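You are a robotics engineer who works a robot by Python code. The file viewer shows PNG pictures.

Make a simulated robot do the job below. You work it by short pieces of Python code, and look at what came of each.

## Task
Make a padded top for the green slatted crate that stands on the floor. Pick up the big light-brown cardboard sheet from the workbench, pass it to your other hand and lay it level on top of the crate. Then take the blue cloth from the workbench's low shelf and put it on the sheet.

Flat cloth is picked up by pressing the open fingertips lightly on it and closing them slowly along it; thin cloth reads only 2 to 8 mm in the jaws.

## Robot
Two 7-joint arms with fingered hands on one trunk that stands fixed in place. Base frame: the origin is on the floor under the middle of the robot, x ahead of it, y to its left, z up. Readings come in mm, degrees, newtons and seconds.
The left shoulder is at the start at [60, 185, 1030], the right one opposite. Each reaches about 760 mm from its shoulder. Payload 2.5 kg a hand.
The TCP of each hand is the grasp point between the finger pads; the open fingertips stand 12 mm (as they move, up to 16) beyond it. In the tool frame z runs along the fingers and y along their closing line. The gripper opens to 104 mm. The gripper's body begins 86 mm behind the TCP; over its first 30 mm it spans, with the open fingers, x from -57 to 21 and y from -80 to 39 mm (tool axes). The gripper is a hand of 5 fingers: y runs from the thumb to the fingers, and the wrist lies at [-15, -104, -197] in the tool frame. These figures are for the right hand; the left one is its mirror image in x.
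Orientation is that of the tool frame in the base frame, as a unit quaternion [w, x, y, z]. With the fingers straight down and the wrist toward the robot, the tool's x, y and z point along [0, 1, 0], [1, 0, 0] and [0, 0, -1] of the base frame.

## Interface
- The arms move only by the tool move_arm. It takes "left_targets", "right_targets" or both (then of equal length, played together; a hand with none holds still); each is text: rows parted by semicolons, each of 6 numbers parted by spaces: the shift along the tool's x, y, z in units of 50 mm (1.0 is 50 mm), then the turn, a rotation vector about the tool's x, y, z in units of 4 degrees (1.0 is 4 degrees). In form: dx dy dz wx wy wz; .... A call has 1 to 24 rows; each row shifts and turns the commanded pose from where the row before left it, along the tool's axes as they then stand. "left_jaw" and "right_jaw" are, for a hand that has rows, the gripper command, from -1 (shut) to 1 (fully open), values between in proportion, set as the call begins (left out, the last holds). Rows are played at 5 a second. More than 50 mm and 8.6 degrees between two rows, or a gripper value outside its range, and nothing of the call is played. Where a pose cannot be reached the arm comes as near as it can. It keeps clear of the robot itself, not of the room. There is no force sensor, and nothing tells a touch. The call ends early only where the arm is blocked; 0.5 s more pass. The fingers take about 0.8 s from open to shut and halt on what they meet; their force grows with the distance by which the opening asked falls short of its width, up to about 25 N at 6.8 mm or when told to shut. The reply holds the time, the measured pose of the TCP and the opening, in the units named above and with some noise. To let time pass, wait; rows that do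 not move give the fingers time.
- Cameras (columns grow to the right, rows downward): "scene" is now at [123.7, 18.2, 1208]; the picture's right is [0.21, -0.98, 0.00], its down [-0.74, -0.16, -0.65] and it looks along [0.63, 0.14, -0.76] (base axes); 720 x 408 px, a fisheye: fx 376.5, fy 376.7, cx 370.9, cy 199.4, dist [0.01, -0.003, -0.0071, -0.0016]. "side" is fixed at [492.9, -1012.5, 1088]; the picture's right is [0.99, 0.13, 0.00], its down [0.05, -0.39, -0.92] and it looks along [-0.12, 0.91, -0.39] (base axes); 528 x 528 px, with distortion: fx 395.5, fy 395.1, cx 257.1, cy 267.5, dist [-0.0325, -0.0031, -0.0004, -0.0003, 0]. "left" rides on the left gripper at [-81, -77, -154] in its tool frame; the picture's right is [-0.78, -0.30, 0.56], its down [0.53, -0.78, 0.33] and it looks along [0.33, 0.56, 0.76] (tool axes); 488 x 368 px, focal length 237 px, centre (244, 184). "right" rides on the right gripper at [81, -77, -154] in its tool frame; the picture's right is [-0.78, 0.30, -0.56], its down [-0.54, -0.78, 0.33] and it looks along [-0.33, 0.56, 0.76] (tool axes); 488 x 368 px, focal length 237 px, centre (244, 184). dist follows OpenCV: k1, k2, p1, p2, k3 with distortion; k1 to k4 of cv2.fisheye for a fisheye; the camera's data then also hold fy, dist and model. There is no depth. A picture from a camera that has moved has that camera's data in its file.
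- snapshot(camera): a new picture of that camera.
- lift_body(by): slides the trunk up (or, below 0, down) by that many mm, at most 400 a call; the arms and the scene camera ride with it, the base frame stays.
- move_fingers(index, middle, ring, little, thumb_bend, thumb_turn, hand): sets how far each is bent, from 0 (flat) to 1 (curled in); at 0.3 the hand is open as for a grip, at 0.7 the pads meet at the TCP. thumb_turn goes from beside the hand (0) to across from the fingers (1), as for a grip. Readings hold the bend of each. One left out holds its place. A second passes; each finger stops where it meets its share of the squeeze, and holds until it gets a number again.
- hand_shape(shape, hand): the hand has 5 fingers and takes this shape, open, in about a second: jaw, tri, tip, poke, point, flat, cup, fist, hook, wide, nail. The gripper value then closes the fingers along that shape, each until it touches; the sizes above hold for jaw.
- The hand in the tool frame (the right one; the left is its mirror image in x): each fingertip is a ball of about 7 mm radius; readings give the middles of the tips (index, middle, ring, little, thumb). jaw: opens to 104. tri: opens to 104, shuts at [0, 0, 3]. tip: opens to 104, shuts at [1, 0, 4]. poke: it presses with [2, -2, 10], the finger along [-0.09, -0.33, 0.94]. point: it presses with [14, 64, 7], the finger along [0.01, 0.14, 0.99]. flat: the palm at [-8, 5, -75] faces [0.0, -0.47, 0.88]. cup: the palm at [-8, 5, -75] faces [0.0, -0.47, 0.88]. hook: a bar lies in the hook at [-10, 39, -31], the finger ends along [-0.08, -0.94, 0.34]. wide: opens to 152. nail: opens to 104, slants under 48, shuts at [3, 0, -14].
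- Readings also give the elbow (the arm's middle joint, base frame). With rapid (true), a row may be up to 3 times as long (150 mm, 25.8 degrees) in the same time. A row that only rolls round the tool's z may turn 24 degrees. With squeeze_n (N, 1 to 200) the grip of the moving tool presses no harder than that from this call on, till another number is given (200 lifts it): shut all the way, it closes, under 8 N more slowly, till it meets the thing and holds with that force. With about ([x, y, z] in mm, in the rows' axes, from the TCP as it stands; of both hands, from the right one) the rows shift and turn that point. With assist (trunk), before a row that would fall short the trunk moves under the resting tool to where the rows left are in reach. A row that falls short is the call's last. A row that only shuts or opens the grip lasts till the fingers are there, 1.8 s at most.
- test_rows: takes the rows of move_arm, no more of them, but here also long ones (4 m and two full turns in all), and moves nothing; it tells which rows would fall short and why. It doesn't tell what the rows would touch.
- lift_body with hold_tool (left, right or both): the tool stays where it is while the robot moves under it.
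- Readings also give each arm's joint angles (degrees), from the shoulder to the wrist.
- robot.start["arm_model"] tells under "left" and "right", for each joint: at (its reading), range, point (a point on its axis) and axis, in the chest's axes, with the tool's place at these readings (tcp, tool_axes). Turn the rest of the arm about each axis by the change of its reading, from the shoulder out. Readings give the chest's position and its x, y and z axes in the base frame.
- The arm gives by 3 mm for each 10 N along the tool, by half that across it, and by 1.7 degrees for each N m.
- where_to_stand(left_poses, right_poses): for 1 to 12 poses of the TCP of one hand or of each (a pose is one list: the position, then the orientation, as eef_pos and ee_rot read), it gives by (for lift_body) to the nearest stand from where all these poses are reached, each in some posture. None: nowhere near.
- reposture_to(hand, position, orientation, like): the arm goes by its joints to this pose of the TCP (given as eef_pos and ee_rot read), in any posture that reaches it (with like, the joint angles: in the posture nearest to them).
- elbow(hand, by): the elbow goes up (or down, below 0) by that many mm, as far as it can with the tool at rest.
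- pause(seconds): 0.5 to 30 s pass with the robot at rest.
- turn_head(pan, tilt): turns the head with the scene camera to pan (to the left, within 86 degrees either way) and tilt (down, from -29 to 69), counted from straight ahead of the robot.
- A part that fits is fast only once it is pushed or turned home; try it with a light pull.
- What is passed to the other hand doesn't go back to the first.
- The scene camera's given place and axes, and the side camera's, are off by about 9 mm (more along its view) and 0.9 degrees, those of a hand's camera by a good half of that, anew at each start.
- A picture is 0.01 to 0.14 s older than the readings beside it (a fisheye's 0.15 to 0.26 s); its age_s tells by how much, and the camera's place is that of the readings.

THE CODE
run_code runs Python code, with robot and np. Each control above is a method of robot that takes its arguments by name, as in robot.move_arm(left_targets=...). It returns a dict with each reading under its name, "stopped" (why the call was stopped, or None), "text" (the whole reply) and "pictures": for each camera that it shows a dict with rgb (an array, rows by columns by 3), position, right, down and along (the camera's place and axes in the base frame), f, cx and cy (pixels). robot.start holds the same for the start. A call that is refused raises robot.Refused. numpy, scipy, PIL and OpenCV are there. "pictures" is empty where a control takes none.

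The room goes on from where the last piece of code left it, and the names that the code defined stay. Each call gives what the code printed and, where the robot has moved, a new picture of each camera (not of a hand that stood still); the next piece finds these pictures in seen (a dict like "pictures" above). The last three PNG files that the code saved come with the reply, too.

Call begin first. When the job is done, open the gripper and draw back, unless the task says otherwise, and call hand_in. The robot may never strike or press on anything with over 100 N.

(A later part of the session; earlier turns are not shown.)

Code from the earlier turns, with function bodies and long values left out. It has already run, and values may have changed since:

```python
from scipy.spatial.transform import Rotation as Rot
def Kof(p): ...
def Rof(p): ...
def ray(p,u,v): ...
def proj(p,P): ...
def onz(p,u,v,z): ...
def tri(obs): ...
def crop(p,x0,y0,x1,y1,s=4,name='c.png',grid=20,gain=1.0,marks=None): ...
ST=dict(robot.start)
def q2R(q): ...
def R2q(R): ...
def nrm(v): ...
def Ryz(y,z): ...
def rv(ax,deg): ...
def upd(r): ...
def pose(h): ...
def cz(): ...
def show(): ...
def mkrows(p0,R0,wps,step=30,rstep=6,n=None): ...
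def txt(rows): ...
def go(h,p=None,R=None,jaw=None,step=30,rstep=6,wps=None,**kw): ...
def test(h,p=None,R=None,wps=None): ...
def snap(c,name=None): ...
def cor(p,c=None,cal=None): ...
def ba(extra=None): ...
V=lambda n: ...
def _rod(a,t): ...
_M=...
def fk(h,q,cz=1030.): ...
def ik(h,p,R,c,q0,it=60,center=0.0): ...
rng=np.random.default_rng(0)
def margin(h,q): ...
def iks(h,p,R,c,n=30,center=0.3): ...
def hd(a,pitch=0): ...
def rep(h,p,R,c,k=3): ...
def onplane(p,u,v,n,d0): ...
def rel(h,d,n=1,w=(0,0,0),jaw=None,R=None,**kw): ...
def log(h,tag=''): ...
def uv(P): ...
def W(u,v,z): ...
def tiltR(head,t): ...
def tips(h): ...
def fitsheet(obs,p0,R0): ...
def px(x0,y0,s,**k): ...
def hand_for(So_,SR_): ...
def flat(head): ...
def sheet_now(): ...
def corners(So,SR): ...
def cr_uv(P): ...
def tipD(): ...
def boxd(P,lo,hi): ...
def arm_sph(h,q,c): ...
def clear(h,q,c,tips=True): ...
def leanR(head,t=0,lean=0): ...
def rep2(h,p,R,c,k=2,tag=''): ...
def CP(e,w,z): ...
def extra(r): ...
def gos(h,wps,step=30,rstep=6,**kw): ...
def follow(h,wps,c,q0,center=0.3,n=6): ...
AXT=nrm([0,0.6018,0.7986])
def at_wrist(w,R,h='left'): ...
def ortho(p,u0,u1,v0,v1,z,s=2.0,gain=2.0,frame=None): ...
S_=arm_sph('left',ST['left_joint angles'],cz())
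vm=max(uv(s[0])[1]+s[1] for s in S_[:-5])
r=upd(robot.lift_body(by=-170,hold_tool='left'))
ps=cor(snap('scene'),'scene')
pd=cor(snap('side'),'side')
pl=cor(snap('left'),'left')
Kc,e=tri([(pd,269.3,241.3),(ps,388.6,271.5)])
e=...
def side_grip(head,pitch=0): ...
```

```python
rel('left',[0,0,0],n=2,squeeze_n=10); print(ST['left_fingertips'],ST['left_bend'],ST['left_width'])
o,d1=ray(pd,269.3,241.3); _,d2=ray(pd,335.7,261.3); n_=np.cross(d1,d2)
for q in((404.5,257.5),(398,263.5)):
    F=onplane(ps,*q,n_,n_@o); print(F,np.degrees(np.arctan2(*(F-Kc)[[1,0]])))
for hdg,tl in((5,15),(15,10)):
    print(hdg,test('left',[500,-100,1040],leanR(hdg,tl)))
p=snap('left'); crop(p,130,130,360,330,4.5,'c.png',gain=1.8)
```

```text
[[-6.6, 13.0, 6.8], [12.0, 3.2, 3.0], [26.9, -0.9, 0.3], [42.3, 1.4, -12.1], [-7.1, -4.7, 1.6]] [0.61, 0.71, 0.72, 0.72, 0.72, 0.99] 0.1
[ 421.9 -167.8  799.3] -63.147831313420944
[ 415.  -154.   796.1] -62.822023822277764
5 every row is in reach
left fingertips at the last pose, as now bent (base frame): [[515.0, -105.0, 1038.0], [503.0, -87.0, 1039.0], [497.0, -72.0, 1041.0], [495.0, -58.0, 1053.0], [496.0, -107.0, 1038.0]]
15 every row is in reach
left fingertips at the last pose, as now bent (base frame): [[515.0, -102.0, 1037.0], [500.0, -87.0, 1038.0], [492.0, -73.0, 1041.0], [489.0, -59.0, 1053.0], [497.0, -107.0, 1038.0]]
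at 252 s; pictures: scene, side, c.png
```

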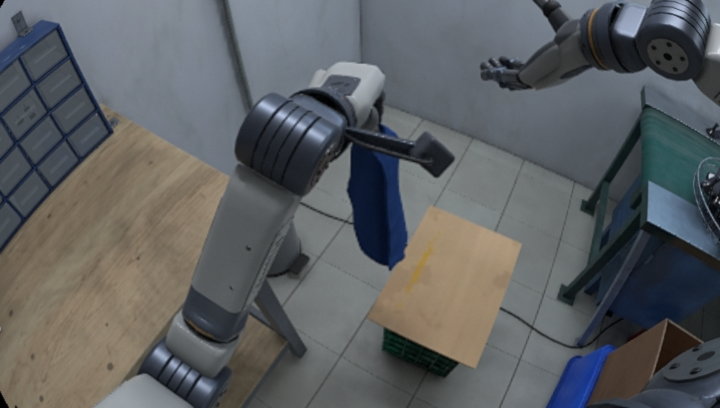

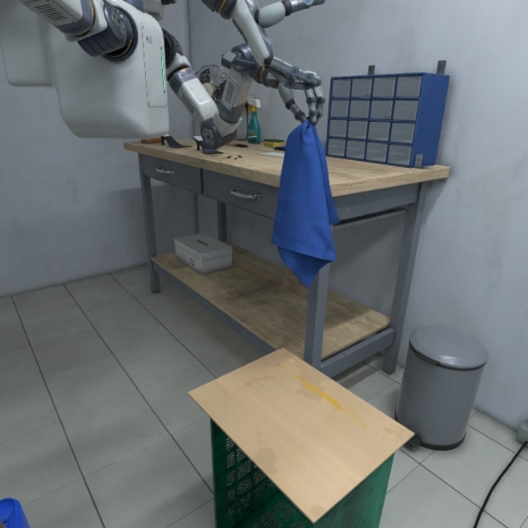

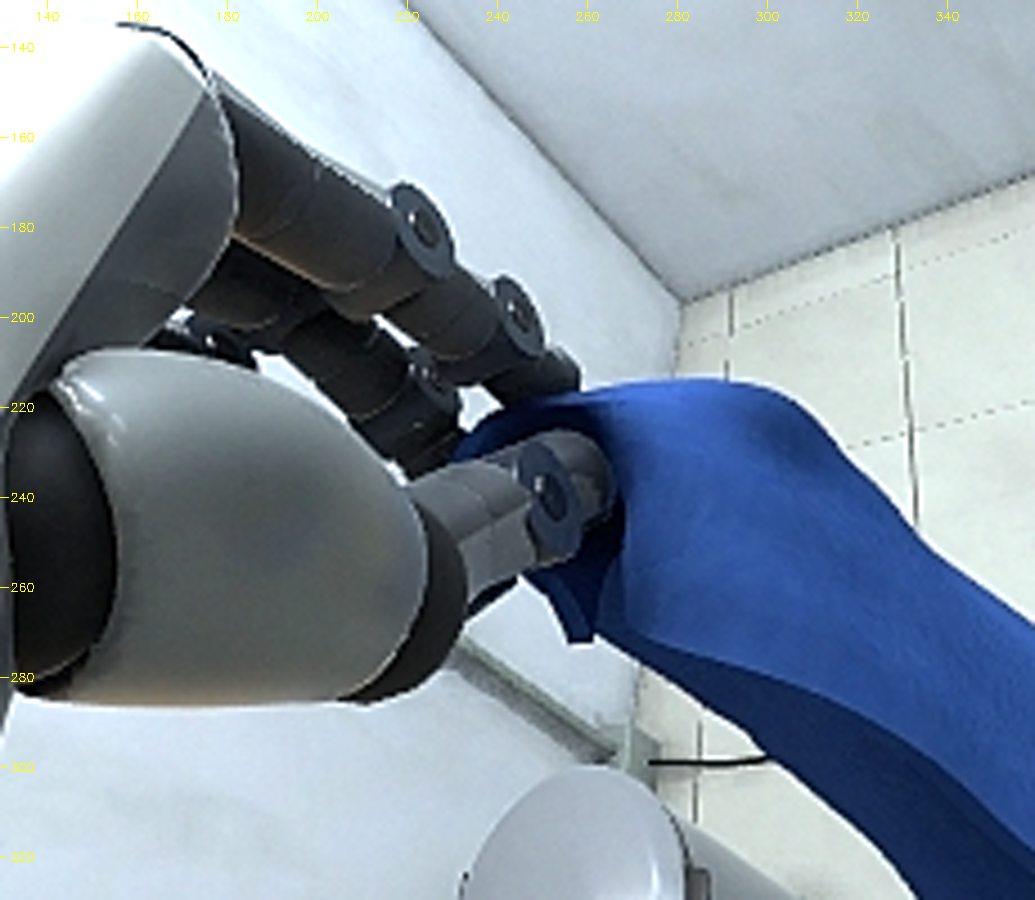

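```python
RG=side_grip(15,20); PG=np.array([450,-150,800.])
sols=iks('right',PG,RG,1180,n=40)
def follow2(h,seq,q0,n=5,center=0.3):
    q=np.array(q0,float); c0=seq[0][2]; p0,R0=fk(h,q,c0)[:2]; mm=99; out=[]
    for p1,R1,c1 in seq:
        w=Rot.from_matrix(R0.T@R1).as_rotvec(); p1=np.array(p1,float)
        for i in range(1,n+1):
            c=c0+(c1-c0)*i/n; q=ik(h,p0+(p1-p0)*i/n,R0@Rot.from_rotvec(w*i/n).as_matrix(),c,q,center=center,it=40)
            if q is None: return out+['fail']
            mm=min(mm,margin(h,q))
        out.append((np.round(q).astype(int).tolist(),round(mm),clear(h,q,c,False))); p0,R0,c0=p1,R1,c1
    return out
seqR=[(PG,RG,1180),([560,-330,880],leanR(-15,25,-45),1150),(CP(280,-20,930),leanR(-5,25),1100),(CP(280,-150,800),leanR(0,25),900),(CP(280,0,640),leanR(5,20),800),(CP(280,140,490),leanR(10,20),700)]
for q in sols[:4]:
    print(np.round(q))
    for o in follow2('right',seqR,q): print('    ',o)
print('left')
seqL=[([505,-100,1040],leanR(15,10),1180),(CP(10,80,980),leanR(-30,25),1150),(CP(10,-20,930),leanR(-60,35),1100),(CP(10,-150,770),leanR(-85,45),870),(CP(10,0,620),leanR(-50,25),800),(CP(10,80,490),leanR(-15,10),700)]
for o in follow2('left',seqL,ST['left_joint angles']): print('    ',o)
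```

```text
[ -7.  18. -39.  97. 112.  62.  -9.]
     ([-13, 10, -29, 97, 105, 52, -13], 33, 'hand-top 213, trunk 55')
     ([27, 13, -19, 84, 131, 74, -152], 20, 'cam-top 154, trunk 83')
     fail
[  41.   33. -106.   97.  -30.  -98. -158.]
     ([31, 34, -92, 97, -39, -93, -166], 6, 'hand-top 213, trunk 98')
     fail
[-10.  14. -33.  97. -71. -57. 169.]
     ([-14, 8, -26, 97, -76, -50, 166], 6, 'hand-top 213, trunk 50')
     ([27, 14, -21, 84, -48, -75, 28], 6, 'cam-top 154, trunk 87')
     ([33, 56, -6, 78, 56, -49, -3], 6, 'cam-top 398, trunk 213')
     ([26, 69, 15, 68, 82, -62, -29], 6, 'upper-sheet 325, trunk 236')
     ([48, 55, -16, 65, 69, -56, -19], 6, 'upper-sheet 188, trunk 212')
     ([63, 32, -24, 41, 60, -47, -28], 6, 'hand-sheet 52, trunk 177')
[  21.   34.  -79.   97.  -46.  -87. -172.]
     ([30, 34, -92, 97, -39, -93, -166], 4, 'hand-top 213, trunk 98')
     fail
left
     ([95, -6, -88, 78, 48, -99, 95], 16, 'hand-top 201, trunk 119')
     ([69, -2, -79, 99, 14, -77, 66], 16, 'upper-top 105, trunk 114')
     ([58, -2, -76, 100, 15, -49, 43], 16, 'upper-top 37, trunk 96')
     ([70, -15, -80, 86, 39, -24, 30], 8, 'upper-top 71, trunk 96')
     ([65, -6, -78, 97, 20, -63, 52], 8, 'upper-drawer 82, trunk 103')
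     ([76, -12, -83, 82, 29, -86, 76], 8, 'hand-sheet 51, trunk 105')
at 252 s; pictures: none, as the robot has not moved
```

```python
print(np.round(leanR(-75,0,70)-RG,3).tolist())
seqR=[(PG,RG,1180),([560,-330,880],leanR(-35,15,35),1150),(CP(280,-20,930),leanR(-15,25,10),1100),(CP(280,-150,800),leanR(-10,25),900),(CP(280,0,640),leanR(0,20),800),(CP(280,140,490),leanR(10,20),700)]
for q in sols[:3]:
    print(np.round(q))
    for o in follow2('right',seqR,q): print('    ',o)
print('way there'); 
for o in follow2('right',[([489,-380,1150],hd(10,0),1230),([420,-380,950],side_grip(15,20)@rv([0,0,1],45),1230),([350,-300,850],RG,1230),([370,-172,830],RG,1180),(PG,RG,1180)],ST['right_joint angles']): print('    ',o)
print(np.round(side_grip(15,20)@rv([0,0,1],45),2).tolist())
```

```text
[[0.0, -0.0, -0.0], [0.0, 0.0, -0.0], [-0.0, 0.0, -0.0]]
[ -7.  18. -39.  97. 112.  62.  -9.]
     ([-13, 10, -29, 97, 105, 52, -13], 33, 'hand-top 213, trunk 55')
     fail
[  41.   33. -106.   97.  -30.  -98. -158.]
     ([31, 34, -92, 97, -39, -93, -166], 6, 'hand-top 213, trunk 98')
     fail
[-10.  14. -33.  97. -71. -57. 169.]
     ([-14, 8, -26, 97, -76, -50, 166], 6, 'hand-top 213, trunk 50')
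     ([11, 46, -6, 96, 30, -41, 58], 6, 'cam-top 317, trunk 185')
     ([36, 66, -21, 78, 62, -39, 16], 6, 'cam-top 405, trunk 228')
     ([10, 75, 18, 78, 76, -51, -8], 6, 'upper-sheet 351, trunk 243')
     ([48, 58, -22, 70, 65, -53, -8], 6, 'upper-sheet 197, trunk 217')
     ([63, 33, -26, 41, 61, -47, -27], 6, 'hand-sheet 52, trunk 178')
way there
     ([44, 103, -46, 115, 89, -33, -169], 3, 'hand-top 437, trunk 247')
     ([-32, 106, -18, 124, -3, -45, -121], 3, 'hand-top 422, trunk 213')
     ([0, 63, -73, 109, -56, -81, -152], 3, 'hand-sheet 343, trunk 130')
     fail
[[0.42, -0.05, 0.91], [-0.62, -0.75, 0.24], [0.66, -0.66, -0.34]]
at 252 s; pictures: none, as the robot has not moved
```

```python
RG=leanR(-65,0,62)
q=ik('right',np.array([420,-400,880.]),RG,1230,[0,30,-25,97,-40,-55,140],center=0.3); print(q)
for o in follow2('right',[([420,-400,880.],RG,1230),([380,-190,850],RG,1200),(PG,RG,1200)]+seqR[1:],q): print('    ',o)
if gos('right',[([480,-480,1120],hd(0,0))]):
    try:
        r=upd(robot.reposture_to(hand='right',position=[430,-470,900],orientation=R2q(RG),like=[float(x) for x in q])); show()
    except robot.Refused as e: print('refused',e)
print(ST['left_fingertips'],ST['left_bend'])
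```

```text
[-29.5  30.9  18.  101.2  10.2 -13.1  99.7]
     ([-23, 17, 28, 101, 45, -21, 51], 39, 'hand-sheet 383, trunk 100')
     ([-36, -13, 5, 122, -22, -16, 88], 10, 'hand-top 295, trunk -45')
     ([-19, -19, 6, 100, -47, -12, 105], 4, 'hand-top 220, trunk -44')
     ([11, 45, -5, 96, 30, -41, 56], 4, 'cam-top 317, trunk 183')
     ([35, 66, -21, 78, 62, -39, 16], 4, 'cam-top 405, trunk 228')
     ([10, 75, 18, 78, 76, -52, -8], 4, 'upper-sheet 349, trunk 243')
     ([48, 58, -21, 70, 65, -53, -8], 4, 'upper-sheet 197, trunk 217')
     ([63, 33, -26, 41, 61, -47, -27], 4, 'hand-sheet 52, trunk 178')
NOT RUN: right hand would fall short: row 1 (row 1: joint 7 at its end (1 is at the shoulder); short by 13.0 mm and 0.0 degrees; another posture of the arm reaches the last pose; with assist the robot looks for a place from which the rows are in reach)
right fingertips at the last pose, as now bent (base frame): [[483.0, -485.0, 1061.0], [484.0, -468.0, 1061.0], [480.0, -453.0, 1060.0], [461.0, -437.0, 1063.0], [481.0, -479.0, 1179.0]]
[[-6.6, 13.0, 6.8], [12.0, 3.2, 3.0], [26.9, -0.9, 0.3], [42.3, 1.4, -12.1], [-7.1, -4.7, 1.6]] [0.61, 0.71, 0.72, 0.72, 0.72, 0.99]
at 254 s; pictures: scene, side
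```

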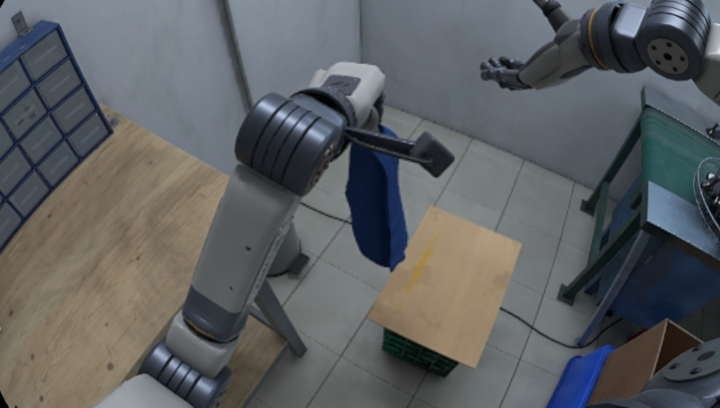

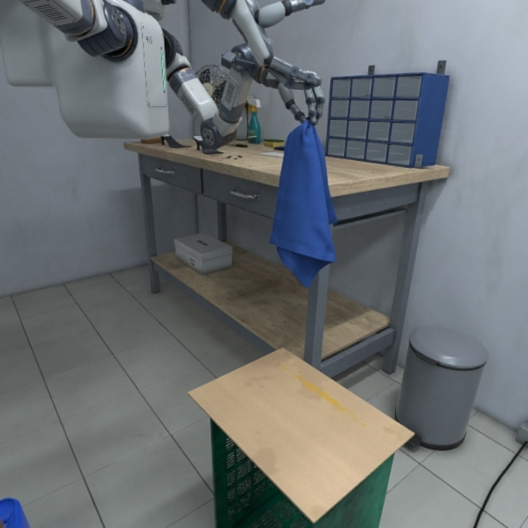

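```python
def scan(h,p,R,c,n=60):
    rg=_M[h][5]; out=[]
    for i in range(n):
        q=ik(h,np.array(p,float),R,c,rng.uniform(rg[:,0],rg[:,1]),it=40)
        if q is not None: out.append(q)
    return out
def trunkc(h,q,c): return float(clear(h,q,c,False).split()[-1])
for hy,ln,P_ in((-65,62,PG),(-50,60,PG),(-40,60,PG),(-55,50,PG)):
    s=[q for q in scan('right',P_,leanR(hy,0,ln),1200) if q[5]<0 and q[6]>0 and trunkc('right',q,1200)>15]
    s.sort(key=lambda q:q[1]); print(hy,ln)
    for q in s[::max(1,len(s)//3)]: print('   ',np.round(q).astype(int).tolist(),trunkc('right',q,1200))
```

```text
-65 62
    [-6, 26, -40, 100, -55, -55, 161] 84.0
-50 60
    [-19, 2, -2, 102, -10, -17, 83] 35.0
    [-19, 6, -5, 102, -19, -18, 96] 49.0
    [-16, 19, -17, 102, -39, -24, 129] 94.0
    [-3, 39, -43, 102, -48, -41, 161] 119.0
-40 60
    [-17, 12, -4, 100, 22, -16, 59] 73.0
    [-4, 42, -39, 100, -47, -27, 159] 142.0
    [1, 46, -48, 100, -49, -31, 167] 148.0
    [6, 49, -55, 100, -50, -34, 172] 151.0
-55 50
    [-17, 2, -8, 107, -27, -35, 95] 33.0
    [14, 44, -64, 107, -30, -63, 156] 112.0
    [25, 47, -78, 107, -28, -67, 164] 116.0
    [30, 47, -84, 107, -26, -69, 168] 116.0
at 254 s; pictures: none, as the robot has not moved
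```

```python
RG=leanR(-52,0,57)
ok=False
for a in(0,20,-20):
    wp=[([470,-480,1150],hd(-15,0)@rv(AXT,a))]
    if 'every row' in test('right',wps=wp): ok=gos('right',wp); break
if ok:
    q=ik('right',np.array([440,-440,900.]),RG,1230,[-5,50,-25,100,-20,-25,130]); print(q)
    try:
        r=upd(robot.reposture_to(hand='right',position=[440,-440,900],orientation=R2q(RG),like=[float(x) for x in q])); show()
    except robot.Refused as e: print('refused',e)
print(ST['left_fingertips'],ST['left_bend'])
for hdg in(20,30): print(test('left',[520,-80,1040],leanR(hdg,8)))
```

```text
right [ 471.2 -481.4 1150.7] err 2 q [37, 109, -43, 114, 64, -35, -132] elb [29.9, -446.0, 1296.1] c 1230.0 hand-top 500, trunk 241
[-32.4  62.5   7.8  88.8 -17.2   1.1 150.2]
left [ 479.7 -120.5 1060.7] y [0.8, -0.42, 0.43] z [0.38, -0.2, -0.9] w 0.1 q [34.4, -7.3, -42.2, 108.6, -1.7, -79.4, 21.1] elb [221.4, 136.9, 1018.6]
right [ 440.7 -439.8  900.5] y [0.62, -0.79, 0.0] z [0.66, 0.52, -0.54] w 95.6 q [-32.4, 62.7, 7.3, 88.6, 15.4, 1.4, 118.0] elb [10.9, -424.1, 1114.0]
chest [0.2, 0.5, 1230.7] t 263.6 stopped None
[[-7.3, 12.2, 7.7], [11.9, 3.2, 2.8], [26.9, -0.9, 0.3], [42.3, 1.4, -12.1], [-6.9, -4.9, 2.8]] [0.61, 0.71, 0.72, 0.72, 0.71, 0.99]
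every row is in reach
left fingertips at the last pose, as now bent (base frame): [[535.0, -81.0, 1036.0], [519.0, -68.0, 1038.0], [510.0, -54.0, 1041.0], [506.0, -40.0, 1053.0], [517.0, -88.0, 1037.0]]
every row is in reach
left fingertips at the last pose, as now bent (base frame): [[535.0, -79.0, 1036.0], [517.0, -68.0, 1038.0], [506.0, -57.0, 1041.0], [499.0, -43.0, 1053.0], [519.0, -88.0, 1037.0]]
at 264 s; pictures: scene, right, side
```

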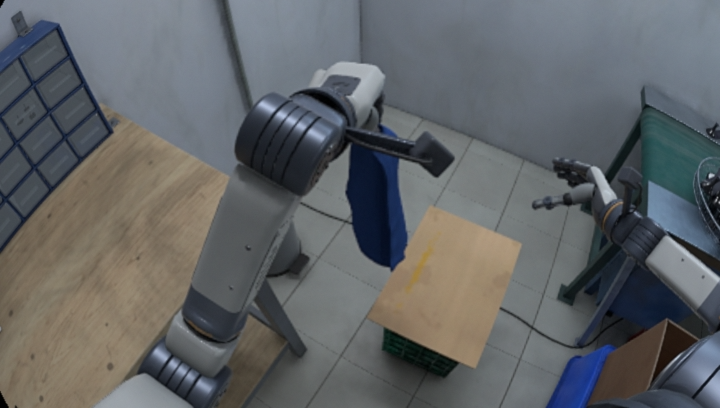

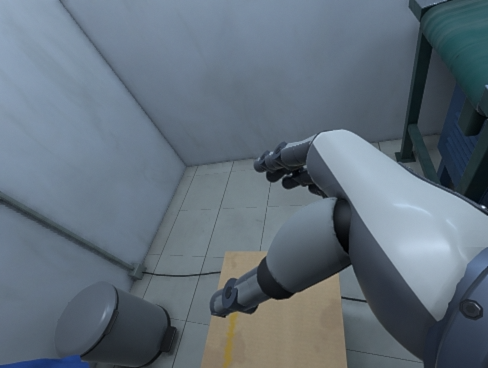

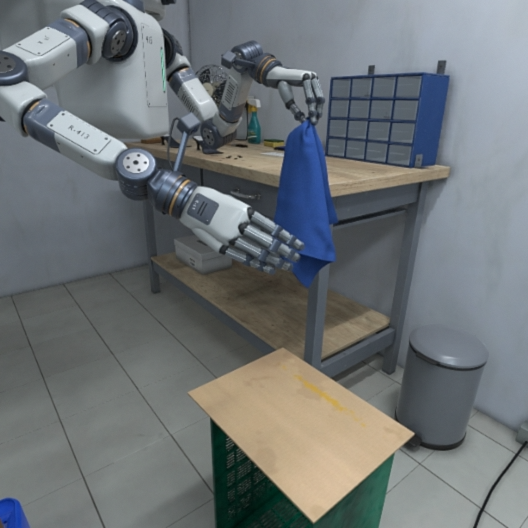

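```python
gos('left',[([520,-95,1045],leanR(25,10))],step=10,rstep=2.5)
gos('right',[([395,-235,850],RG)],step=25,jaw=0.6)
upd(robot.pause(seconds=1.5))
ps=cor(snap('scene'),'scene'); pd=cor(snap('side'),'side'); pr=cor(snap('right'),'right')
crop(ps,270,110,520,350,4,'a.png',gain=1.8); crop(pd,230,100,390,310,5,'b.png',gain=1.6); crop(pr,0,60,400,368,3,'c.png',gain=1.8); print(ST['left_fingertips'])
```

```text
left [ 520.3  -95.6 1045.9] err 1 q [69, -15, -64, 69, 8, -109, 81] elb [301.1, 96.4, 1148.4] c 1230.9 hand-top 204, trunk 96
right [ 394.8 -235.   850.8] err 1 q [-32, 21, 2, 114, -12, -20, 102] elb [-57.4, -279.2, 1009.0] c 1231.0 hand-top 329, trunk 107
[[-7.6, 11.5, 5.6], [12.3, 5.3, 4.6], [26.9, -0.9, 0.3], [42.3, 1.4, -12.1], [-3.5, -7.7, 3.0]]
at 274 s; pictures: scene, right, left, side, a.png, b.png, c.png
```

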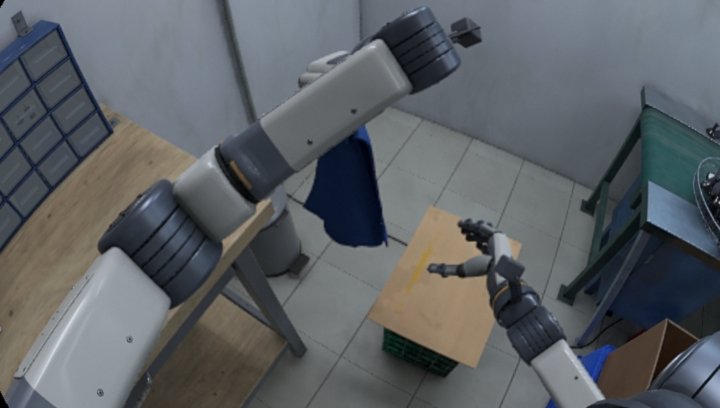

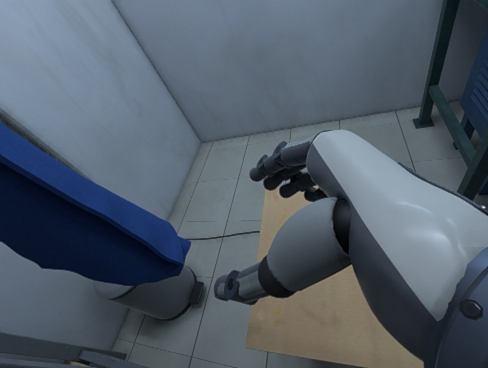

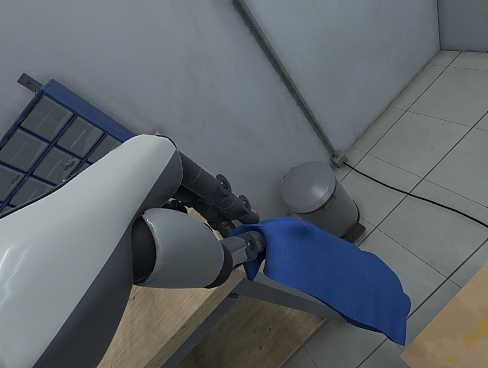

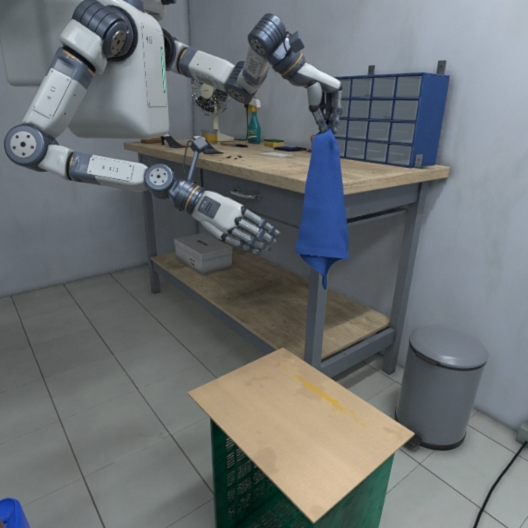

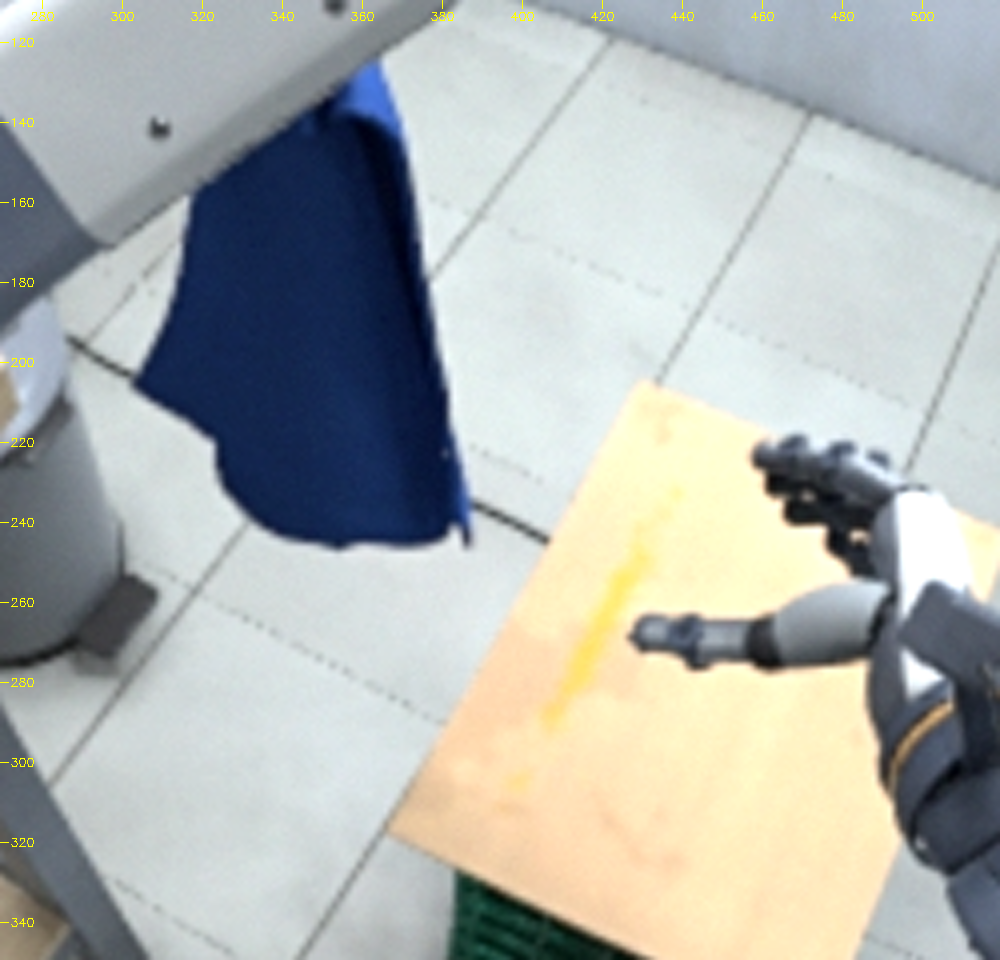

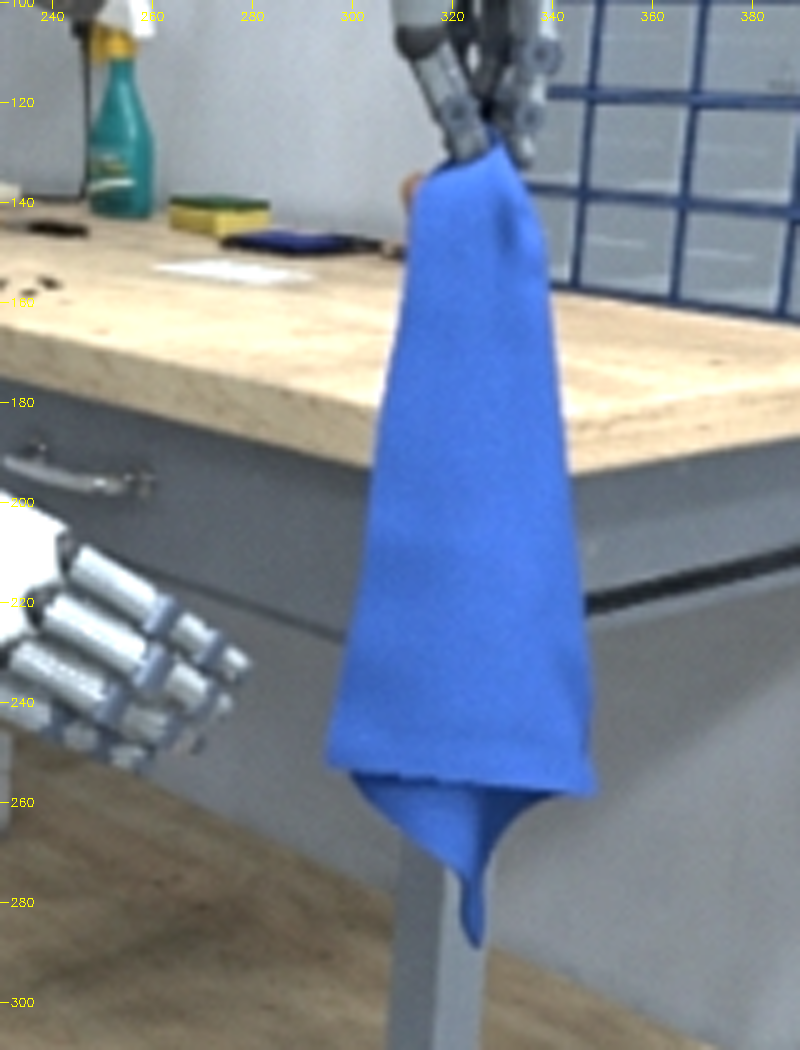

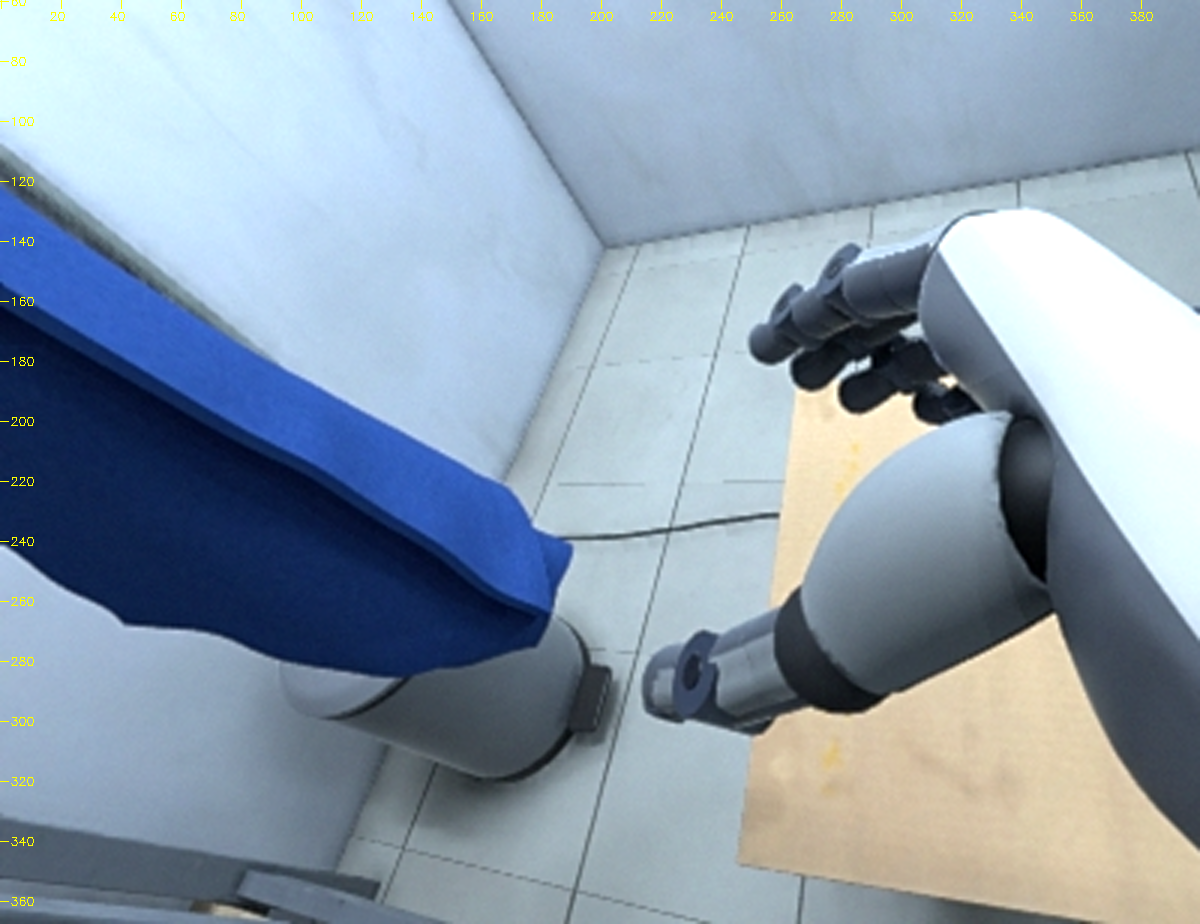

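```python
Kc,e=tri([(ps,386.8,246.8),(pd,294.7,252.7),(pr,183.8,263.8)]); print(Kc,e,np.linalg.norm(Kc-pose('left')[0]))
o,d1=ray(pd,294.7,252.7); _,d2=ray(pd,349,258); n_=np.cross(d1,d2)
for q in((180,250),(176,232),(168,221)):
    F=onplane(pr,*q,n_,n_@o); print(F,np.degrees(np.arctan2(*(F-Kc)[[1,0]])))
o,d2=ray(pd,310,160); n_=np.cross(d1,d2)
for q in((160,255),(110,216),(50,183)): print('edge',onplane(pr,*q,n_,n_@o))
for hy in(-75,-68,-60):
    R_=leanR(hy,0,60); G=Kc+[20,-5,18]
    print(hy,test('right',wps=[(G-70*R_[:,2],R_),(G,R_)]).split('\n')[0])
```

```text
[ 466.7 -150.   771.5] [0.9 0.6 1.1] 284.82235555102494
[ 486.  -154.4  773. ] -12.878954179223209
[ 514.6 -160.   773.8] -11.787382801816406
[ 544.7 -156.1  771.2] -4.4933256714636345
edge [ 470.3 -142.1  804.5]
edge [ 478.  -142.   876.7]
edge [ 483.4 -133.8  927.6]
-75 every row is in reach
-68 every row is in reach
-60 every row is in reach
at 274 s; pictures: scene, side
```

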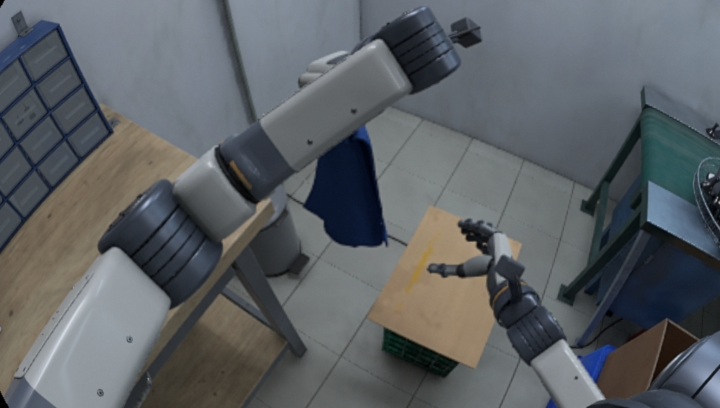

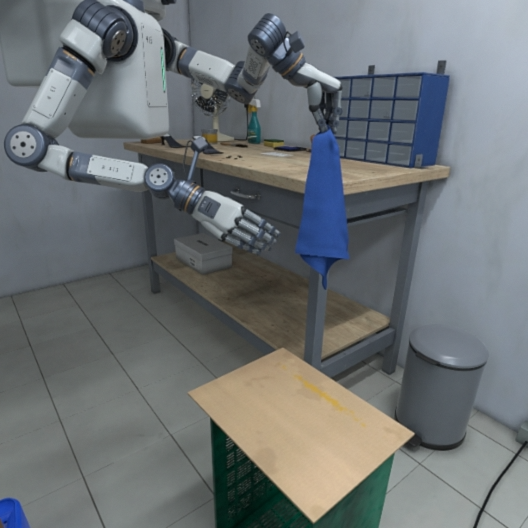

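```python
RG=leanR(-76,0,63); G=np.array([487,-152.5,793.])
gos('right',[(G-75*RG[:,2],RG)],step=20,rstep=4,jaw=0.05) and gos('right',[(G,RG)],step=10)
ps=cor(snap('scene'),'scene'); pd=cor(snap('side'),'side'); pr=cor(snap('right'),'right')
crop(ps,300,150,480,320,5.5,'a.png',gain=1.8); crop(pd,250,190,370,300,8,'b.png',gain=1.6); crop(pr,80,80,380,340,4,'c.png',gain=1.8)
```

```text
right [ 422.  -168.2  826.6] err 1 q [-18, 11, -26, 100, -69, -53, 160] elb [-4.8, -229.4, 971.2] c 1231.0 hand-top 240, trunk 57
right [ 488.2 -152.5  793.3] err 1 q [-3, 5, -26, 79, -73, -49, 166] elb [63.8, -201.5, 962.7] c 1231.0 cam-top 176, trunk 40
at 279 s; pictures: scene, right, side, a.png, b.png, c.png
```

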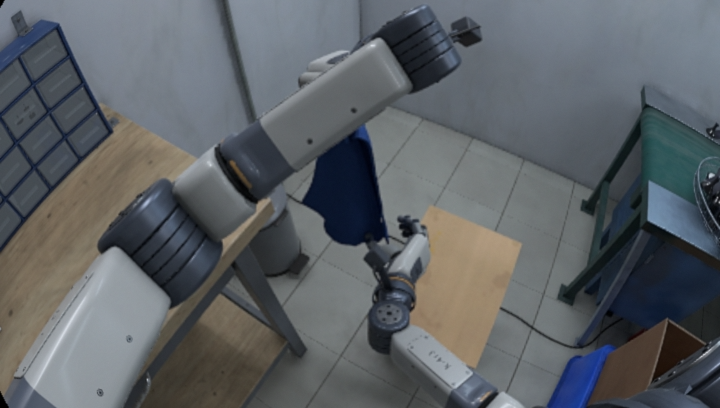

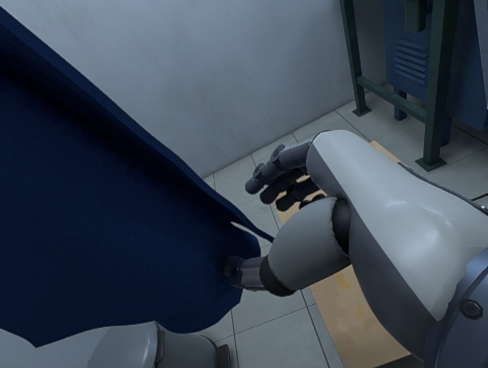

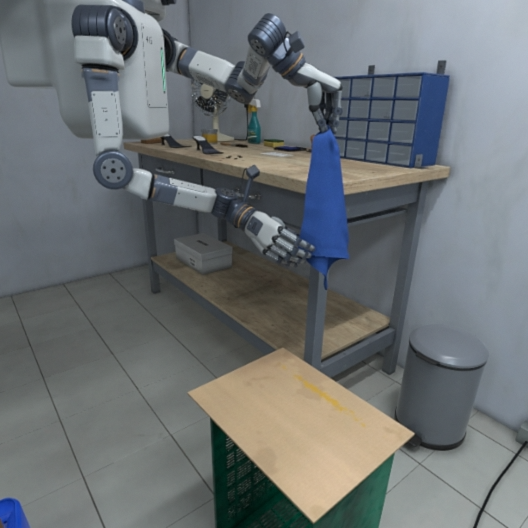

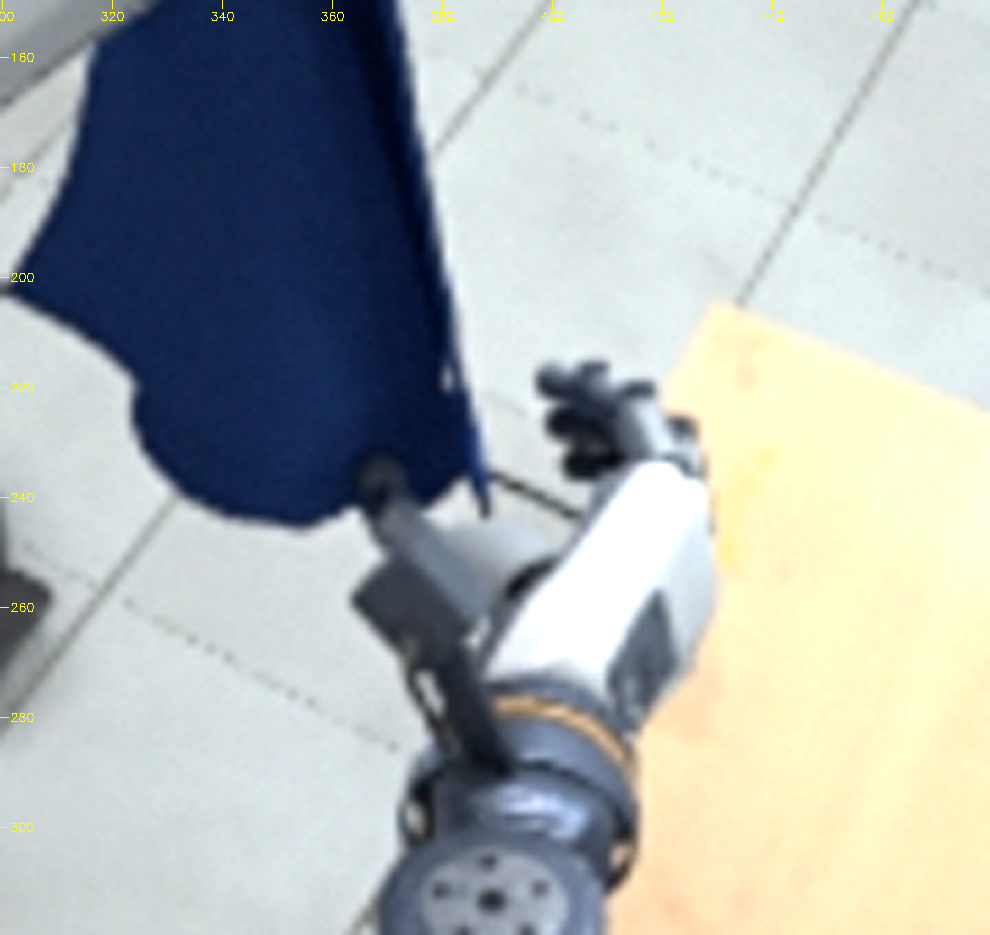

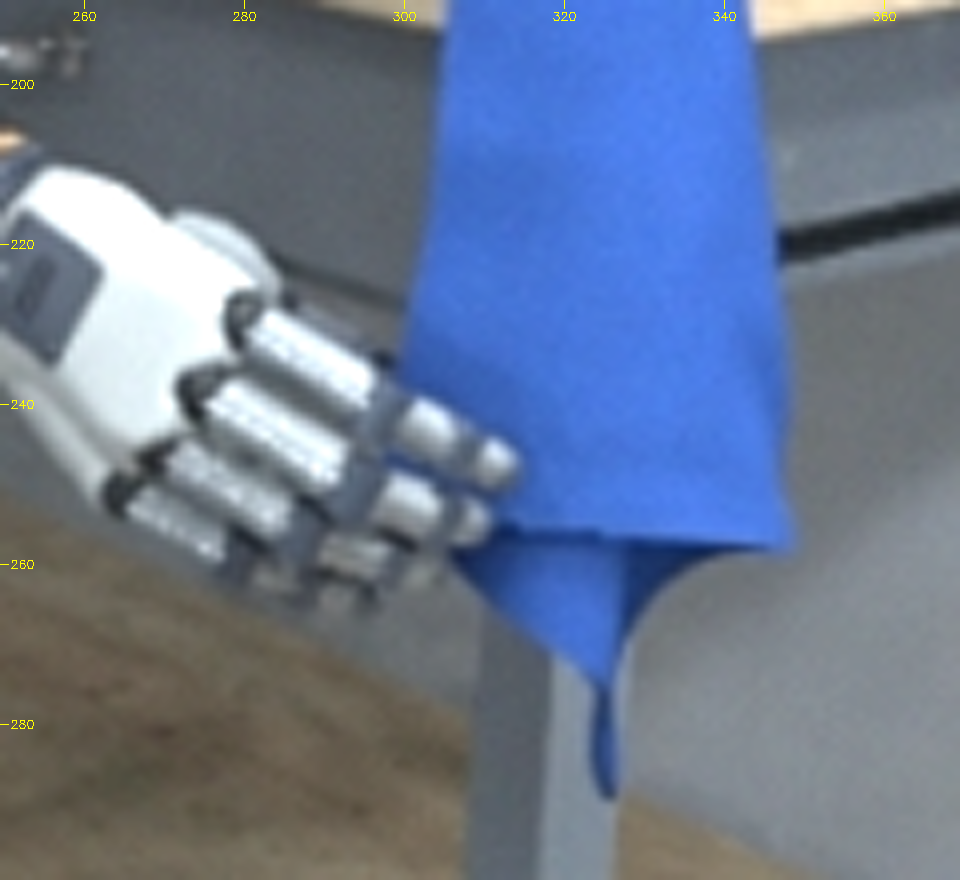

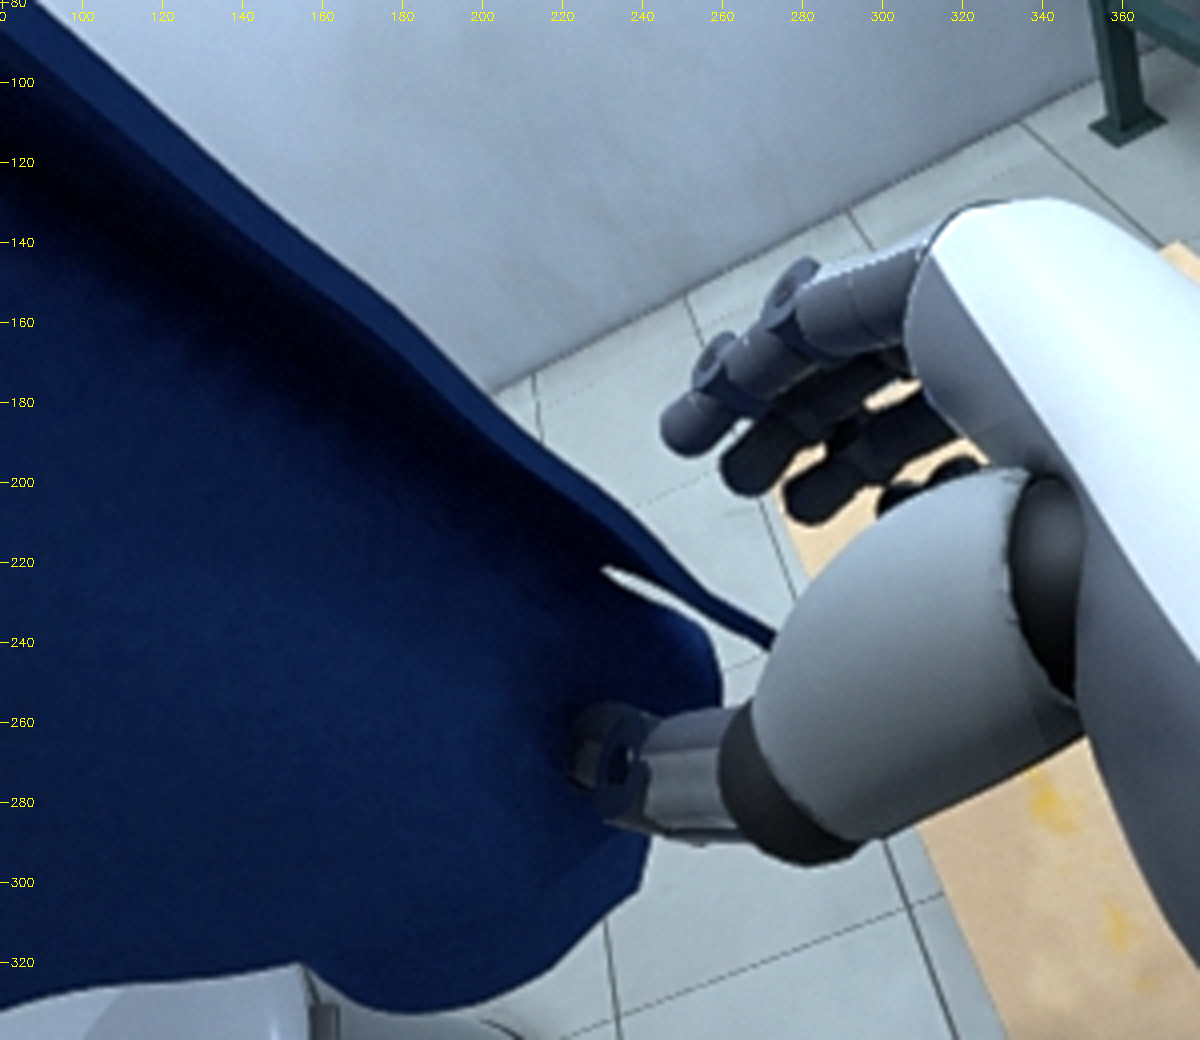

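```python
rel('right',RG@np.array([1,14,-2.]),n=4,R=RG)
rel('right',[0,0,0],n=4,jaw=-0.6); log('right')
ps=cor(snap('scene'),'scene'); pd=cor(snap('side'),'side'); pr=cor(snap('right'),'right')
crop(ps,300,150,480,320,5.5,'a.png',gain=1.8); crop(pd,250,190,370,300,8,'b.png',gain=1.6); crop(pr,120,120,340,320,5,'c.png',gain=2.4)
```

```text
[ 488.3 -167.5  795.3] z [0.867, 0.216, -0.449] w 20.0 [0.62, 0.62, 0.63, 0.62, 0.62, 1.0] [-10.7, 17.9, 4.1] [-0.4, -18.7, 3.3] c 1231.0
at 284 s; pictures: scene, right, side, a.png, b.png, c.png
```

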